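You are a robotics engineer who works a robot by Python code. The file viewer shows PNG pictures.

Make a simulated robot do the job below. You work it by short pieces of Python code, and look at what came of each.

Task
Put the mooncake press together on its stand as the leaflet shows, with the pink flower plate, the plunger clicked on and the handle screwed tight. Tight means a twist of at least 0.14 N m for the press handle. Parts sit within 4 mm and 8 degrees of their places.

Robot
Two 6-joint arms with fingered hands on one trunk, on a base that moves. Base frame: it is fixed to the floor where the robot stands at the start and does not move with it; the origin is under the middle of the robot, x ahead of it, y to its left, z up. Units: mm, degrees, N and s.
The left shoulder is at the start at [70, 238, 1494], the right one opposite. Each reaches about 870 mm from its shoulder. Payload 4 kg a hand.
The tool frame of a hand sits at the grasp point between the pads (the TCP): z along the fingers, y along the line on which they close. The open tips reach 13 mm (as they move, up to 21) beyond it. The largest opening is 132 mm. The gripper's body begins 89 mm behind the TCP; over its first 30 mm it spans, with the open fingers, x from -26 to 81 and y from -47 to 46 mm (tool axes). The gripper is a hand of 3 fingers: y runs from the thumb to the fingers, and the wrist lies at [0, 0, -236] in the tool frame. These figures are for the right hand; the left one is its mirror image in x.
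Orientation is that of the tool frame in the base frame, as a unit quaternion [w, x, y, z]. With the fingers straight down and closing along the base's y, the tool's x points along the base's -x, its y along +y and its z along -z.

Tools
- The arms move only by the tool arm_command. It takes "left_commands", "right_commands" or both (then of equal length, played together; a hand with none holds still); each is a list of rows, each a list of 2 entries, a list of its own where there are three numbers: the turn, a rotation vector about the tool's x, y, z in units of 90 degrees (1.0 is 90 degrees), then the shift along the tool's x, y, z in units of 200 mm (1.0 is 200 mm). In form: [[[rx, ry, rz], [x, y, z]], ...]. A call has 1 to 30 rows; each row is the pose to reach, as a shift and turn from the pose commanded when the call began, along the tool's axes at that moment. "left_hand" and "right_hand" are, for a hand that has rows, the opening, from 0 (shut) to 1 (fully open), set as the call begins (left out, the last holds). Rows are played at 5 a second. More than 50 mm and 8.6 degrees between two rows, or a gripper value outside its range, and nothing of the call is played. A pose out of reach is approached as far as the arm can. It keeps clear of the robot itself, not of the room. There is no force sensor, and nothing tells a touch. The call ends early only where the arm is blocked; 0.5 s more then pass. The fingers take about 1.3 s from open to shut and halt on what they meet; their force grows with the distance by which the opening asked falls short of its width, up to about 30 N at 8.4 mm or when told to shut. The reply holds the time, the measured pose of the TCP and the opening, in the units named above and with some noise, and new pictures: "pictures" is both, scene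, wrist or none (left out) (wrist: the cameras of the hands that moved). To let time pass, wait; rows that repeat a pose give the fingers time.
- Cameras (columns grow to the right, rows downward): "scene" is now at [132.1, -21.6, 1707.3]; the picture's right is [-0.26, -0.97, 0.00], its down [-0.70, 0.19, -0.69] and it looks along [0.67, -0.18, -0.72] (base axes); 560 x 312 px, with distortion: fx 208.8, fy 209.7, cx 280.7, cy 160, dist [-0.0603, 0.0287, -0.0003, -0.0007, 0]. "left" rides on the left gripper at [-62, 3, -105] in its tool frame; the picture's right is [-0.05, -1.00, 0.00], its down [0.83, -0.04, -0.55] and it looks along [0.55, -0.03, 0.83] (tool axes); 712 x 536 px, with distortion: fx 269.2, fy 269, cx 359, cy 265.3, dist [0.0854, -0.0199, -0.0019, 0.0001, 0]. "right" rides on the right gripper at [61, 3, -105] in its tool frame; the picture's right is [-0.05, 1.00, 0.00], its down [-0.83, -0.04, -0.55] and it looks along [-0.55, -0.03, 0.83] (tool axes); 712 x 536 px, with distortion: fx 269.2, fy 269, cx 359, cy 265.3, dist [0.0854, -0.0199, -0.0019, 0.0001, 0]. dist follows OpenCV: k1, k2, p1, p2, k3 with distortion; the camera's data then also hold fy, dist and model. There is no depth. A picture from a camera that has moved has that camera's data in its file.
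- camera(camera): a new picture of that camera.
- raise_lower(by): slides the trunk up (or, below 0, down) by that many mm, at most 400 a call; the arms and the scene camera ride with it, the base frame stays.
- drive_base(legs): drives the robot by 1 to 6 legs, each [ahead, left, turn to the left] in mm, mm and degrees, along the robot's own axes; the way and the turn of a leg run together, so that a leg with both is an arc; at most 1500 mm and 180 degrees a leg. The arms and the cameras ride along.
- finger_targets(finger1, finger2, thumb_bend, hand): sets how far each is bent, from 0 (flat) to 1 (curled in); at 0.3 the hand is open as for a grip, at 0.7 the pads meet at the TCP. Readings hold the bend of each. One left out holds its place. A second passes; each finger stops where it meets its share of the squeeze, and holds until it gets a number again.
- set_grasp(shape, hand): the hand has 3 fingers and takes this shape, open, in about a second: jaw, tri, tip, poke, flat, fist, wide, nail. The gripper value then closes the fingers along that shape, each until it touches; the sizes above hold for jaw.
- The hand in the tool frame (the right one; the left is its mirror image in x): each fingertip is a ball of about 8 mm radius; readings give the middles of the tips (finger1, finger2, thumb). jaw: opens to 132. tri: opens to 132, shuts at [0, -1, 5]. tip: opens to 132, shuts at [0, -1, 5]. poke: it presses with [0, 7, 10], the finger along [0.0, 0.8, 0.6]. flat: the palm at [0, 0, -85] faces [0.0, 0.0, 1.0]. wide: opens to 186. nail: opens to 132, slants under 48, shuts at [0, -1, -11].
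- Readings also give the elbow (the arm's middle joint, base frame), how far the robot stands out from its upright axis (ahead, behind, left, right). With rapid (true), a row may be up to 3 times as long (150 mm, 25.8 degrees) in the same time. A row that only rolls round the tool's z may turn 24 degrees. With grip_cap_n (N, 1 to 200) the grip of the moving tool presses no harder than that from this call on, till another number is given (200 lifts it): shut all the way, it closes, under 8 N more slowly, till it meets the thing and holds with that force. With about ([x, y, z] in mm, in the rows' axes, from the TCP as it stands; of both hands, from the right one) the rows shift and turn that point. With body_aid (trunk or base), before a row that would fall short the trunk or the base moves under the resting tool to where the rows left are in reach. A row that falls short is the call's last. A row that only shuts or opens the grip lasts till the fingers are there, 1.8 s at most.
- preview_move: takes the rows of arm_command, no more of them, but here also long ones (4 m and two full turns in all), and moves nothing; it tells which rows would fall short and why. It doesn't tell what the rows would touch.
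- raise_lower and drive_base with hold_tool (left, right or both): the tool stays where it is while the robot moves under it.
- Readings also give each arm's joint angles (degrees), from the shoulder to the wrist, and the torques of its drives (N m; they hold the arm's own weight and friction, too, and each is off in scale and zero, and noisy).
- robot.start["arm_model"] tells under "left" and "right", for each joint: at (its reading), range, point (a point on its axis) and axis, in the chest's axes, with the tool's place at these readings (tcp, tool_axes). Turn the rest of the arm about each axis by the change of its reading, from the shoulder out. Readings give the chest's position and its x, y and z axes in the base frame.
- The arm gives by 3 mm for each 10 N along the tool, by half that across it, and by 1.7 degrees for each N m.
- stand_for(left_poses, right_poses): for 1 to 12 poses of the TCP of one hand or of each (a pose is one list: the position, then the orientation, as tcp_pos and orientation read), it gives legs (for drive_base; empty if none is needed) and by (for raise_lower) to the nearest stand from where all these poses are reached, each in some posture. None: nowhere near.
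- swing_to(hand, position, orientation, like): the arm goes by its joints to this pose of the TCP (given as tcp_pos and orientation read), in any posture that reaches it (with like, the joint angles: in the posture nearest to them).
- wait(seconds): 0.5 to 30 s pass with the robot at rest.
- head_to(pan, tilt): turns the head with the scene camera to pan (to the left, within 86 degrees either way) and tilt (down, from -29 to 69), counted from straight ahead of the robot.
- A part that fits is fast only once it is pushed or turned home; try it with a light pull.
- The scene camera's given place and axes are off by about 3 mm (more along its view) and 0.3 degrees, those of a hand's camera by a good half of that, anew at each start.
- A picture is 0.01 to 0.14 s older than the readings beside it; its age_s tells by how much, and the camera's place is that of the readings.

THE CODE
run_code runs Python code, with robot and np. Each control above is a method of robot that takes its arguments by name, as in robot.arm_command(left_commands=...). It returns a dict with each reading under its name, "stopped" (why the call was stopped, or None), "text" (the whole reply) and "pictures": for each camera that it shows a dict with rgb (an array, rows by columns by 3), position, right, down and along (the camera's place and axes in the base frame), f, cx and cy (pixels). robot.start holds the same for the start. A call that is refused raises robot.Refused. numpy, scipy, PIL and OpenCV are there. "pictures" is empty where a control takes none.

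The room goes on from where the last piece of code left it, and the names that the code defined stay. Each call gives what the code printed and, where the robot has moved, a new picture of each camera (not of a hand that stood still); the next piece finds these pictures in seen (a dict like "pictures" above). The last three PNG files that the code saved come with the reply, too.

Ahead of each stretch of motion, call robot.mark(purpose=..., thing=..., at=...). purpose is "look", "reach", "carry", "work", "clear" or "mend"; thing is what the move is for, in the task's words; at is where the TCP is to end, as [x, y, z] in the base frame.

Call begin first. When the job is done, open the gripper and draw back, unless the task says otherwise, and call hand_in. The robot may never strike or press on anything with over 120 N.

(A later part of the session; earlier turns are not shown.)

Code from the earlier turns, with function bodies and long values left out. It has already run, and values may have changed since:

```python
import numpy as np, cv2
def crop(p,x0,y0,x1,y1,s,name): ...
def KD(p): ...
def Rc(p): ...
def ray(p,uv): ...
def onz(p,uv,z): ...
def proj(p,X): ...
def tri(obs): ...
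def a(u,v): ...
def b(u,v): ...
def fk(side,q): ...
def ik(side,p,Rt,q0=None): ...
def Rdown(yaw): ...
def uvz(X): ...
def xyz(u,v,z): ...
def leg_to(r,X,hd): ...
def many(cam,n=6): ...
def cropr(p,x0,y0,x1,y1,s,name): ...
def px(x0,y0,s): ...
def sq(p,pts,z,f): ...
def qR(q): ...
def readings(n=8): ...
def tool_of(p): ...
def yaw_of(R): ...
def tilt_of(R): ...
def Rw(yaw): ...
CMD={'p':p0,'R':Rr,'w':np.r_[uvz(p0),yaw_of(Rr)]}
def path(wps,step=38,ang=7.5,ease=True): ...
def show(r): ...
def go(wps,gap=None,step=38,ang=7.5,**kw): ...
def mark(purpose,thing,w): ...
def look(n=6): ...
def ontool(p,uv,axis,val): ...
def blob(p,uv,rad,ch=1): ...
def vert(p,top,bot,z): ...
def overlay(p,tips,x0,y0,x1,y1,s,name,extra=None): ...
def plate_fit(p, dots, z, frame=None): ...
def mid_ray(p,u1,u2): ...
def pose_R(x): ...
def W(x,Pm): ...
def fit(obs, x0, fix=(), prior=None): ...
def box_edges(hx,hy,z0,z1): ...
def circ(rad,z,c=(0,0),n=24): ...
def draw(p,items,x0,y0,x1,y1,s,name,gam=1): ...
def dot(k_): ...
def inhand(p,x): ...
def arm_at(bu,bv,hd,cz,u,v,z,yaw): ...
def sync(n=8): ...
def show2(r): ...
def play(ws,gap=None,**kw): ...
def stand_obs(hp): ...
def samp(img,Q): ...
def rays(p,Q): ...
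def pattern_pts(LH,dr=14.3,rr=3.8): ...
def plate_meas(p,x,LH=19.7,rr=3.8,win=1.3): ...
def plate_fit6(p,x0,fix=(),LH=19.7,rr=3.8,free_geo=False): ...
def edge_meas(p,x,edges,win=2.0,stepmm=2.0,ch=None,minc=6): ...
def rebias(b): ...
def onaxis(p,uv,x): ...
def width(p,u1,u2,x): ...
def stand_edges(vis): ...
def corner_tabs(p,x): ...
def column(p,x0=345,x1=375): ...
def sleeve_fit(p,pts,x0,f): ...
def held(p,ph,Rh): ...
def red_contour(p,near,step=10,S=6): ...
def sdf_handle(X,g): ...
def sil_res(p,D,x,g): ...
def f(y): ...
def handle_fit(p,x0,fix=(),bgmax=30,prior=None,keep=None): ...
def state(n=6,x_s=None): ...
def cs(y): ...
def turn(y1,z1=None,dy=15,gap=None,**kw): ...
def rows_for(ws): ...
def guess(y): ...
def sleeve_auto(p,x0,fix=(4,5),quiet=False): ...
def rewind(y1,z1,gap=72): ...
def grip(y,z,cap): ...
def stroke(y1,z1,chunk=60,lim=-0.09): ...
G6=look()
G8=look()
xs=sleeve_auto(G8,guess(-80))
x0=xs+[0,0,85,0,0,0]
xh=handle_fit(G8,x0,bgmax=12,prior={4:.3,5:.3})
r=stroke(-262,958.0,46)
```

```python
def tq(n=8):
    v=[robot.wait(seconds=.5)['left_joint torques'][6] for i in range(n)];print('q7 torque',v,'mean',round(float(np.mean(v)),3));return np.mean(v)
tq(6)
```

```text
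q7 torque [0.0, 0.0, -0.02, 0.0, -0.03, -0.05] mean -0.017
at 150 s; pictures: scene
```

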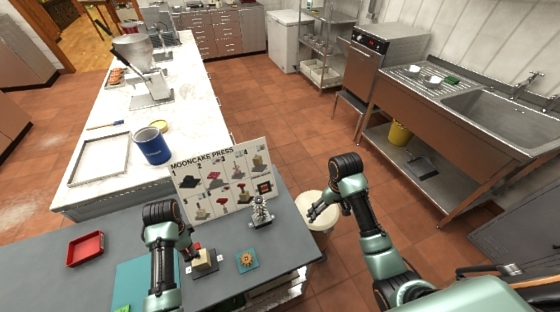

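```python
r=rewind(-81.5,958.5)
G10=look();xs=sleeve_auto(G10,guess(-80));x0=xs+[0,0,85,0,0,0];x0[3]=-80
xh=handle_fit(G10,x0,bgmax=12,prior={4:.3,5:.3});print(xh[:3]-xs[:3],uvz(G10['t'])-xs[:3])
r=grip(-81.5,958.3,12)
if r['left_finger_gap']>25: r=robot.wait(seconds=.5);show(r)
r=stroke(-142,957.8,15,lim=-0.085)
G11,xs_,xh_=state(x_s=guess(CMD['w'][3]))
```

```text
stop None | t 153.5 tcp [ 758.3 -749.1  958.8] yaw -81.6 tilt [-0.1  0.1] cmd [ 759.4 -750.1  958.5  -81.5] gap 71.3
  tips [[-11.9, 43.0, 5.5], [11.3, 43.1, 5.6], [0.3, -44.7, 3.9]] bend [0.49, 0.49, 0.48] q [9.4, -6.6, 0.0, 94.9, -6.8, -104.3, 15.2] tau [7.15, -1.53, -0.65, 7.63, -0.06, -0.22, 0.01]
  !! left joints allow a turn about the tool's z of: [180.0, -150.0]
look tcp [ 758.4 -750.6  959.3] yaw -81.48 tilt [-0.24, 0.04]
sleeve [759.28, -751.56, 877.71, -3.01, 0.0, 0.0] n 112 med 0.06
handle [759.35, -751.71, 962.02, -81.41, 0.21, 1.51] n 344 med 0.081 in hand [-1.27, 0.79, -2.68] [0.07, 1.45, 0.25]
[ 0.1 -0.1 84.3] [-0.9  1.  81.6]
stop None | t 157.2 tcp [ 757.  -751.1  957.8] yaw -81.6 tilt [-0.1  0.1] cmd [ 759.4 -750.1  958.3  -81.5] gap 22.3
  tips [[-11.9, 18.4, 4.4], [12.3, 19.1, 4.9], [0.2, -19.1, 3.9]] bend [0.63, 0.64, 0.63] q [9.4, -6.6, 0.0, 94.8, -6.8, -104.1, 15.1] tau [7.43, -1.33, -0.7, 8.49, 0.07, -0.18, 0.0]
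  !! left joints allow a turn about the tool's z of: [180.0, -150.0]
stop None | t 157.8 tcp [ 756.9 -751.1  957.7] yaw -96.6 tilt [-0.   0.3] cmd [ 759.1 -750.1  957.8  -96.5] gap 22.3
  tips [[-11.9, 18.4, 4.4], [12.3, 19.1, 4.9], [0.2, -19.1, 3.9]] bend [0.63, 0.64, 0.63] q [9.4, -6.6, 0.0, 94.7, -6.9, -104.1, 0.2] tau [7.74, -1.65, -0.74, 8.08, 0.0, -0.08, -0.04]
  !! left joints allow a turn about the tool's z of: [170.0, -170.0]
stop None | t 158.6 tcp [ 756.9 -751.2  957.7] yaw -111.7 tilt [-0.1  0.2] cmd [ 758.7 -750.   957.8 -111.5] gap 22.3
  tips [[-11.9, 18.4, 4.4], [12.3, 19.1, 4.9], [0.2, -19.1, 3.9]] bend [0.63, 0.64, 0.63] q [9.4, -6.7, 0.0, 94.7, -7.0, -104.2, -15.0] tau [7.9, -1.59, -0.71, 8.19, 0.02, -0.11, -0.07]
  !! left joints allow a turn about the tool's z of: [150.0, -180.0]
stop None | t 159.1 tcp [ 756.9 -751.   957.7] yaw -126.7 tilt [-0.1  0.3] cmd [ 758.4 -749.8  957.8 -126.5] gap 22.3
  tips [[-11.9, 18.4, 4.4], [12.3, 19.1, 4.9], [0.2, -19.1, 3.9]] bend [0.63, 0.64, 0.63] q [9.4, -6.7, 0.0, 94.7, -7.1, -104.2, -30.0] tau [7.66, -1.75, -0.56, 8.37, 0.1, -0.09, -0.03]
  !! left joints allow a turn about the tool's z of: [140.0, -200.0]
stop None | t 159.8 tcp [ 756.  -748.   957.7] yaw -141.8 tilt [-0.2  0.3] cmd [ 758.2 -749.6  957.8 -141.5] gap 22.3
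  tips [[-11.9, 18.4, 4.4], [12.3, 19.1, 4.9], [0.2, -19.1, 3.9]] bend [0.63, 0.64, 0.63] q [9.3, -6.7, 0.0, 94.9, -7.0, -104.2, -45.1] tau [7.92, -1.12, -0.74, 8.17, -0.09, -0.11, -0.01]
  !! left joints allow a turn about the tool's z of: [120.0, -210.0]
stop None | t 160.3 tcp [ 756.1 -747.9  957.7] yaw -142.1 tilt [-0.3  0.2] cmd [ 758.2 -749.6  957.8 -142. ] gap 22.3
  tips [[-11.9, 18.4, 4.4], [12.3, 19.1, 4.9], [0.2, -19.1, 3.9]] bend [0.63, 0.64, 0.63] q [9.3, -6.6, 0.0, 94.8, -7.0, -104.2, -45.5] tau [7.79, -1.18, -0.66, 8.12, -0.02, -0.18, -0.01]
  !! left joints allow a turn about the tool's z of: [120.0, -210.0]
look tcp [ 756.9 -749.3  958.4] yaw -142.11 tilt [-0.29, 0.36]
sleeve [756.27, -751.02, 875.76, -3.43, 0.0, 0.0] n 79 med 0.11
handle [756.45, -750.79, 961.54, -141.15, -0.8, 1.1] n 249 med 0.054 in hand [-1.24, 0.86, -3.19] [0.95, 1.32, 0.09]
  handle top - sleeve [0.18, 0.23, 85.79]  tcp-sleeve [0.62, 1.69, 82.61] handle yaw -141.2 sleeve yaw -3.4
at 160 s; pictures: scene, left
```

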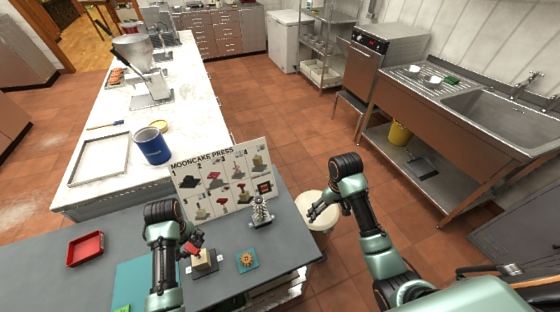

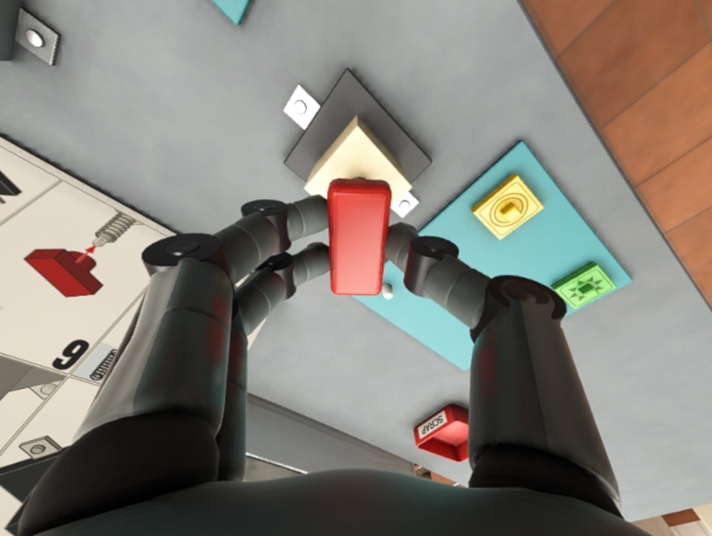

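```python
r=stroke(-262,957.6,chunk=30,lim=-0.10)
print(CMD['w'])
```

```text
stop None | t 161.2 tcp [ 756.  -747.4  957.7] yaw -172.4 tilt [-0.2  0.4] cmd [ 757.9 -749.   957.6 -172. ] gap 22.3
  tips [[-11.9, 18.4, 4.4], [12.3, 19.1, 4.9], [0.2, -19.1, 3.9]] bend [0.63, 0.64, 0.63] q [9.3, -6.5, 0.0, 94.9, -6.8, -104.2, -75.7] tau [7.09, -0.54, -0.69, 8.75, 0.1, -0.17, -0.03]
  !! left joints allow a turn about the tool's z of: [90.0, -240.0]
stop None | t 161.9 tcp [ 756.2 -748.5  958.6] yaw 157.8 tilt [-0.3  0.2] cmd [ 758.  -748.3  957.6 -202. ] gap 21.8
  tips [[-11.9, 18.4, 4.4], [12.3, 19.1, 4.9], [0.2, -19.1, 3.9]] bend [0.63, 0.64, 0.63] q [9.4, -6.3, 0.0, 94.8, -6.5, -104.3, -105.4] tau [7.82, -0.44, -0.56, 8.79, -0.15, -0.06, -0.04]
  !! left joints allow a turn about the tool's z of: [60.0, -270.0]
stop None | t 162.7 tcp [ 756.7 -747.   958. ] yaw 127.7 tilt [ 0.1 -0.1] cmd [ 758.4 -747.8  957.6 -232. ] gap 21.8
  tips [[-11.9, 18.4, 4.4], [12.3, 19.1, 4.9], [0.2, -19.1, 3.9]] bend [0.63, 0.64, 0.63] q [9.1, -6.0, 0.0, 95.2, -6.1, -104.0, -135.5] tau [7.18, -0.62, -0.77, 8.28, -0.13, -0.01, -0.02]
  !! left joints allow a turn about the tool's z of: [30.0, -300.0]
stop None | t 163.5 tcp [ 757.1 -746.5  958.1] yaw 97.9 tilt [-0.2  0. ] cmd [ 759.  -747.5  957.6 -262. ] gap 21.8
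  tips [[-11.9, 18.4, 4.4], [12.3, 19.1, 4.9], [0.2, -19.1, 3.9]] bend [0.63, 0.64, 0.63] q [9.3, -5.9, 0.0, 94.9, -5.9, -104.2, -165.2] tau [7.69, -1.0, -0.73, 8.62, -0.11, -0.14, -0.05]
  !! left joints allow a turn about the tool's z of: [0.0, -330.0]
[ 759.  -747.5  957.6 -262. ]
at 164 s; pictures: scene, left
```

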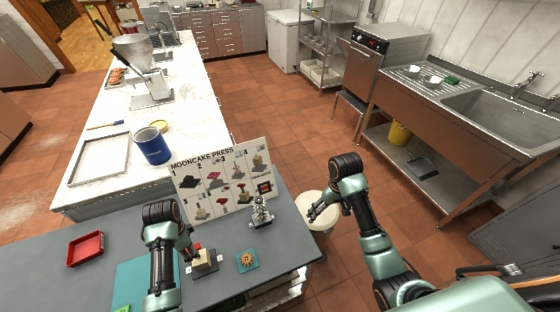

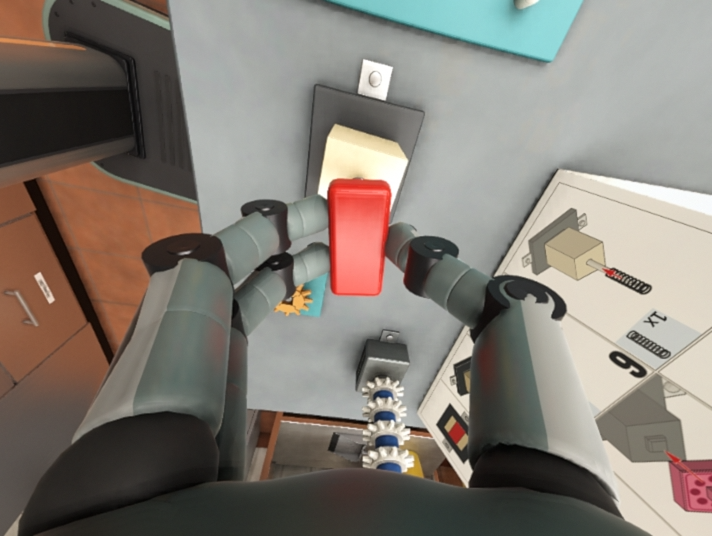

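```python
x=state(x_s=guess(CMD['w'][3]))
```

```text
look tcp [ 757.5 -746.4  958.5] yaw 98.03 tilt [-0.17, -0.06]
sleeve [756.04, -746.07, 877.99, -4.08, 0.0, 0.0] n 102 med 0.07
handle [756.67, -745.27, 961.24, 98.99, -0.3, -2.66] n 264 med 0.065 in hand [-1.26, 0.71, -2.76] [0.97, 2.63, -0.1]
  handle top - sleeve [0.63, 0.81, 83.25]  tcp-sleeve [1.5, -0.34, 80.49] handle yaw 99.0 sleeve yaw -4.1
at 164 s; pictures: none, as the robot has not moved
```

```python
r=rewind(-81,958)
x=state(x_s=guess(CMD['w'][3]))
```

```text
stop None | t 167.0 tcp [ 757.7 -747.5  959. ] yaw -81.0 tilt [0.2 0.1] cmd [ 759.4 -750.1  958.   -81. ] gap 71.2
  tips [[-12.6, 42.8, 4.2], [11.7, 43.1, 4.6], [0.1, -44.4, 3.3]] bend [0.49, 0.49, 0.49] q [9.4, -6.4, 0.0, 95.0, -6.8, -104.2, 15.7] tau [7.68, -1.19, -0.85, 7.61, 0.1, -0.07, -0.04]
  !! left joints allow a turn about the tool's z of: [180.0, -150.0]
look tcp [ 758.7 -749.2  958.8] yaw -80.91 tilt [-0.06, 0.21]
sleeve [759.5, -752.04, 876.98, -3.35, 0.0, 0.0] n 111 med 0.07
handle [759.25, -752.11, 960.66, -81.19, 0.79, 1.4] n 343 med 0.076 in hand [-2.91, 0.06, -1.89] [-0.27, 1.29, -0.53]
  handle top - sleeve [-0.25, -0.07, 83.68]  tcp-sleeve [-0.77, 2.8, 81.8] handle yaw -81.2 sleeve yaw -3.3
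at 167 s; pictures: scene, left
```

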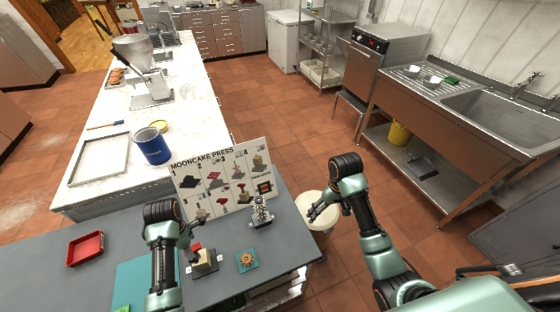

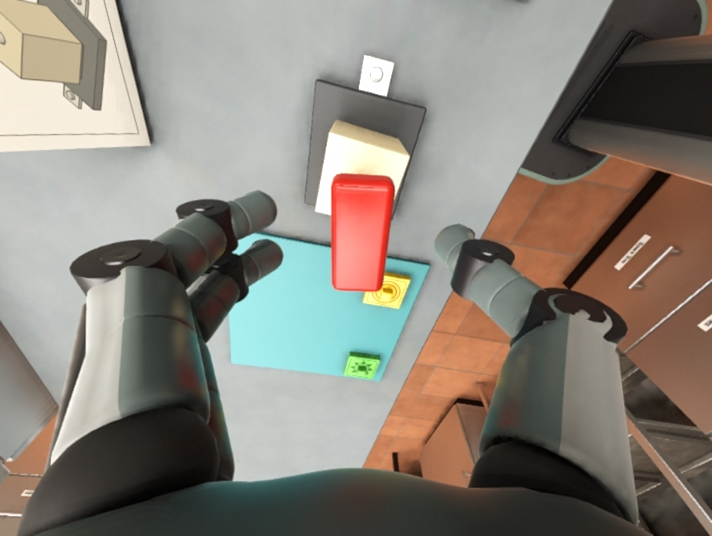

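```python
r=grip(-81,957.4,15)
r=stroke(-261,957.2,chunk=20,lim=-0.10)
print(CMD['w'])
```

```text
stop None | t 170.8 tcp [ 757.6 -749.8  957.2] yaw -81.2 tilt [0.1 0.2] cmd [ 759.4 -750.1  957.4  -81. ] gap 21.2
  tips [[-12.0, 18.5, 4.8], [12.2, 18.9, 5.2], [0.2, -19.0, 3.7]] bend [0.64, 0.64, 0.64] q [9.4, -6.5, 0.0, 94.7, -6.8, -103.9, 15.6] tau [7.47, -1.05, -0.78, 8.45, 0.05, -0.11, -0.02]
  !! left joints allow a turn about the tool's z of: [180.0, -150.0]
stop None | t 171.6 tcp [ 757.4 -749.8  957. ] yaw -101.0 tilt [0.  0.2] cmd [ 759.  -750.1  957.2 -101. ] gap 21.4
  tips [[-12.0, 18.5, 4.8], [11.7, 17.8, 4.5], [0.2, -19.0, 3.7]] bend [0.63, 0.64, 0.64] q [9.4, -6.5, 0.0, 94.6, -6.9, -103.9, -4.2] tau [8.2, -1.38, -0.83, 8.45, 0.09, -0.03, -0.06]
  !! left joints allow a turn about the tool's z of: [160.0, -170.0]
stop None | t 172.5 tcp [ 757.1 -748.9  958.1] yaw -120.6 tilt [0.  0.4] cmd [ 758.5 -749.9  957.2 -121. ] gap 21.6
  tips [[-11.9, 20.4, 5.5], [11.7, 17.8, 4.5], [0.2, -19.0, 3.7]] bend [0.63, 0.64, 0.64] q [9.2, -6.5, 0.0, 94.8, -6.8, -103.9, -23.9] tau [7.84, -1.21, -0.83, 8.1, 0.25, -0.11, -0.27]
  !! left joints allow a turn about the tool's z of: [140.0, -190.0]
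TORQUE
[ 758.5 -749.9  957.2 -121. ]
at 172 s; pictures: scene, left
```

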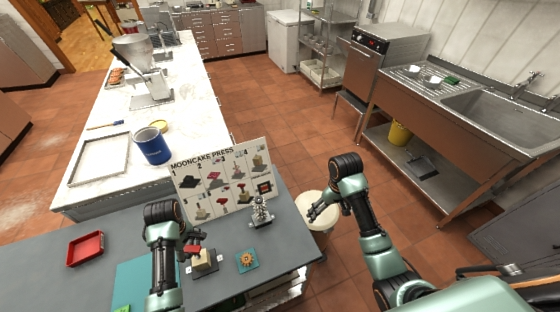

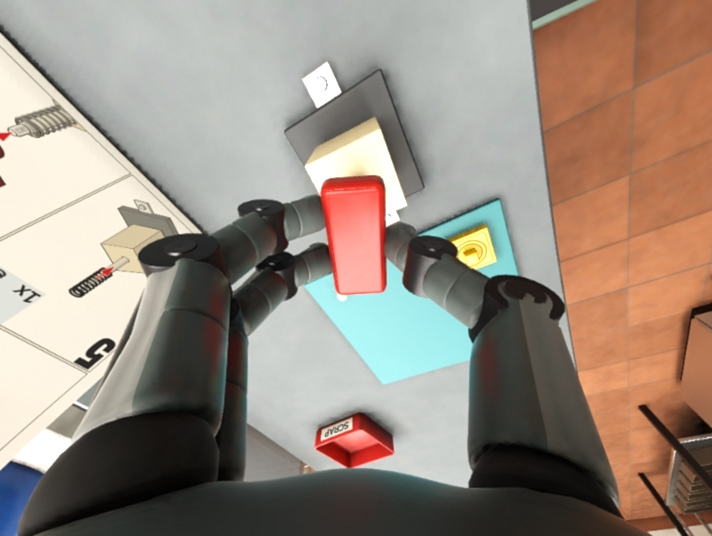

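```python
c=robot.camera(camera='left');print([k for k in c.keys()])
m=tq(4)
x=state(x_s=guess(CMD['w'][3]))
```

```text
['stopped', 'text', 'taken', 'pictures']
q7 torque [-0.25, -0.26, -0.25, -0.26] mean -0.255
look tcp [ 757.9 -749.2  957.8] yaw -120.3 tilt [-0.08, 0.26]
sleeve [757.24, -751.82, 877.88, -3.32, 0.0, 0.0] n 108 med 0.11
handle [757.73, -752.05, 961.33, -113.64, -0.59, 1.56] n 279 med 0.072 in hand [-2.5, 1.3, -3.58] [6.66, 1.46, -0.08]
  handle top - sleeve [0.49, -0.23, 83.45]  tcp-sleeve [0.63, 2.6, 79.88] handle yaw -113.6 sleeve yaw -3.3
at 174 s; pictures: scene
```

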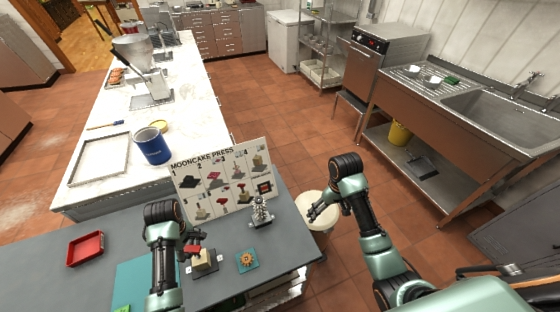

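```python
w0=CMD['w'].copy()
ws=[w0, np.r_[w0[:2],w0[2]+1,-119], np.r_[w0[:2],972,-116], np.r_[w0[:2],992,-114], np.r_[757,-738,1003,-114], np.r_[752,-710,1005,-114], np.r_[745,-675,1005,-114], np.r_[739,-645,1005,-114], np.r_[736,-630,1005,-114]]
print(robot.preview_move(left_commands=rows_for(ws))['text'][:600])
```

```text
every row is in reach
left fingertips at the last pose, as now bent (base frame): [[950.0, -278.0, 1001.0], [948.0, -254.0, 1001.0], [911.0, -266.0, 1002.0]]
at 174 s; pictures: scene
```

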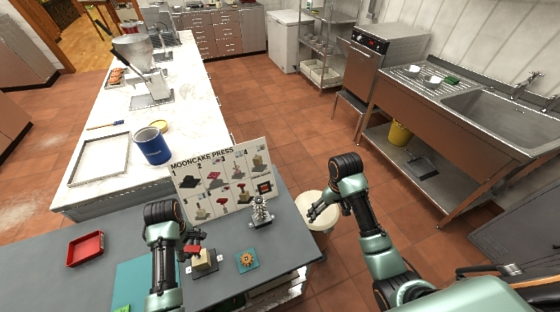

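```python
mark('clear','handle',ws[-1])
r=play(ws,gap=72)
p=look(6)
crop(p,0,0,712,536,1.5,'final_left.png')
```

```text
stop None | t 177.8 tcp [ 736.2 -627.4 1004.6] yaw -114.2 tilt [-0.1  0.2] cmd [ 736. -630. 1005. -114.] gap 71.3
  tips [[-12.5, 44.4, 5.0], [12.7, 42.7, 4.9], [-0.5, -45.0, 4.5]] bend [0.48, 0.49, 0.48] q [4.4, 18.2, 0.0, 107.3, 19.2, -110.9, -11.2] tau [6.75, 2.89, -0.81, 7.27, -0.05, -0.22, -0.06]
  !! left joints allow a turn about the tool's z of: [160.0, -180.0]
look tcp [ 735.6 -628.5 1003.4] yaw -114.1 tilt [-0.28, 0.36]
Traceback (most recent call last):
  File "code109", line 4, in <module>
    crop(p,0,0,712,536,1.5,'final_left.png')
    ~~~~^^^^^^^^^^^^^^^^^^^^^^^^^^^^^^^^^^^^
  File "code1", line 10, in crop
    im=Image.fromarray(p['rgb'][y0:y1,x0:x1]).resize(((x1-x0)*s,(y1-y0)*s),Image.LANCZOS); im.save(name)
TypeError: 'float' object cannot be interpreted as an integer
at 178 s; pictures: scene, left
```

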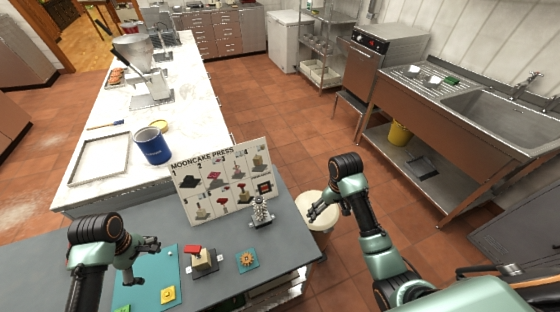

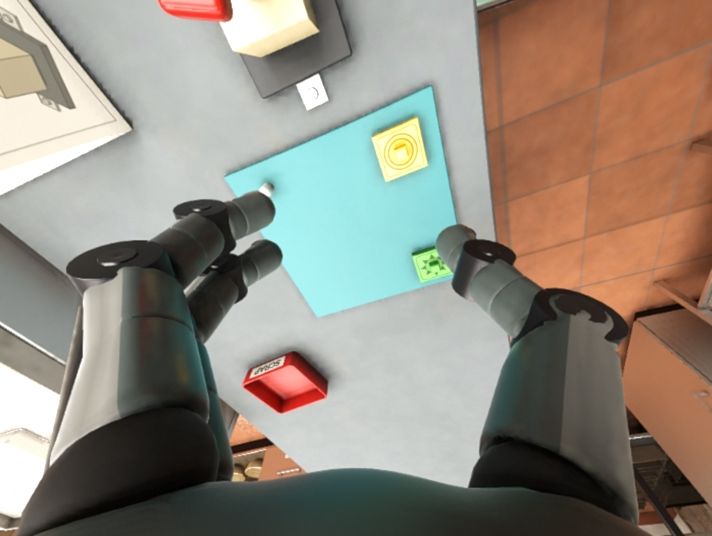

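```python
s=many('scene')
crop(s,150,120,300,312,5,'final_scene.png')
crop(p,140,0,400,220,4,'final_left.png')
```

```text
at 178 s; pictures: final_scene.png, final_left.png
```

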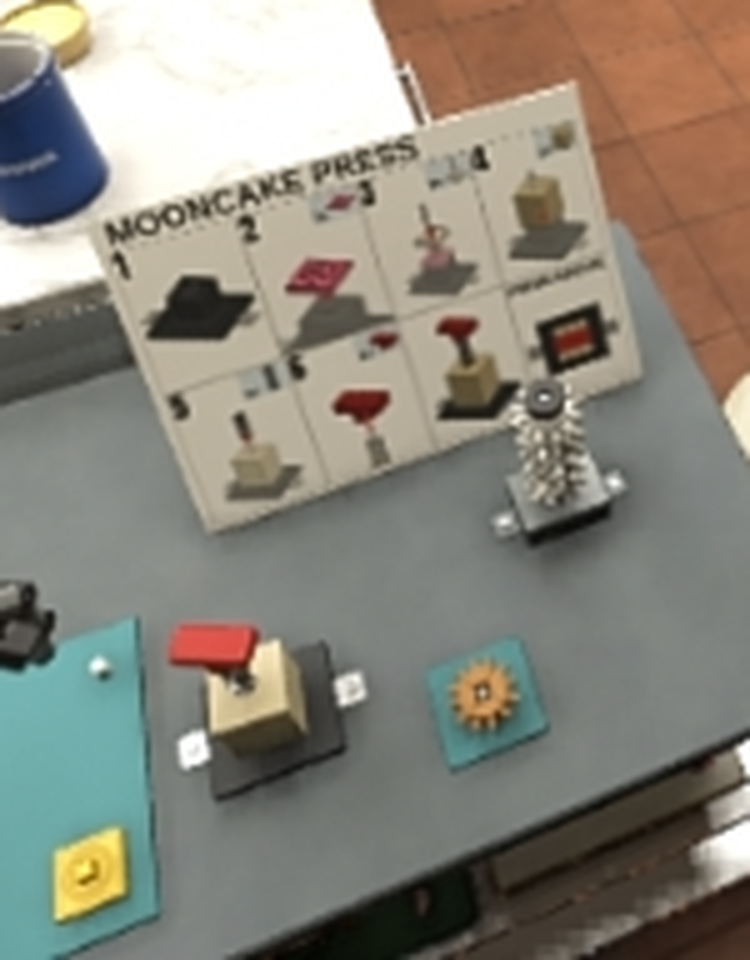

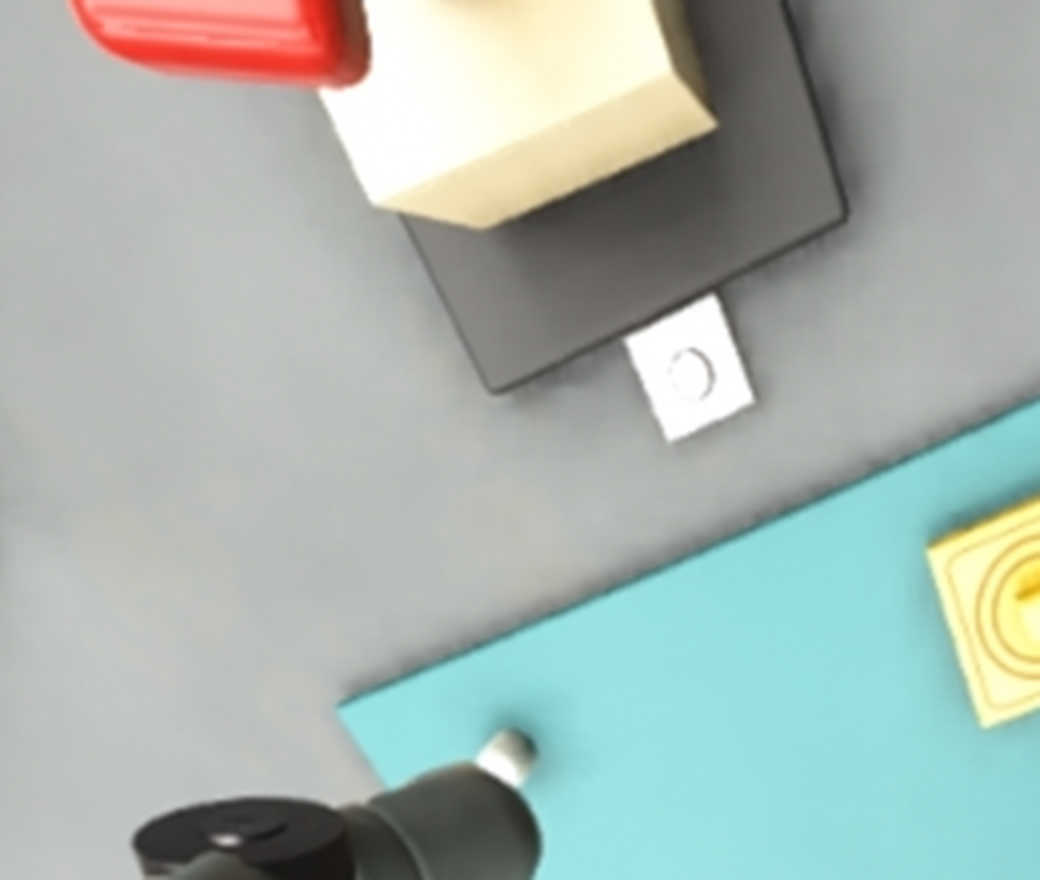

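```python
b=tq(4);print('net twist',round(float(b-m),3))
```

```text
q7 torque [-0.03, -0.02, 0.03, -0.01] mean -0.008
net twist 0.247
at 180 s; pictures: scene
```

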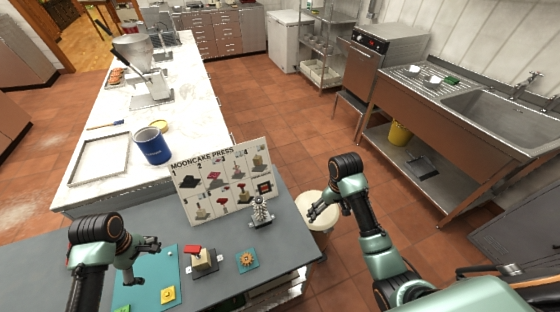

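Request:
hand_in()

```text
Handed in.
```

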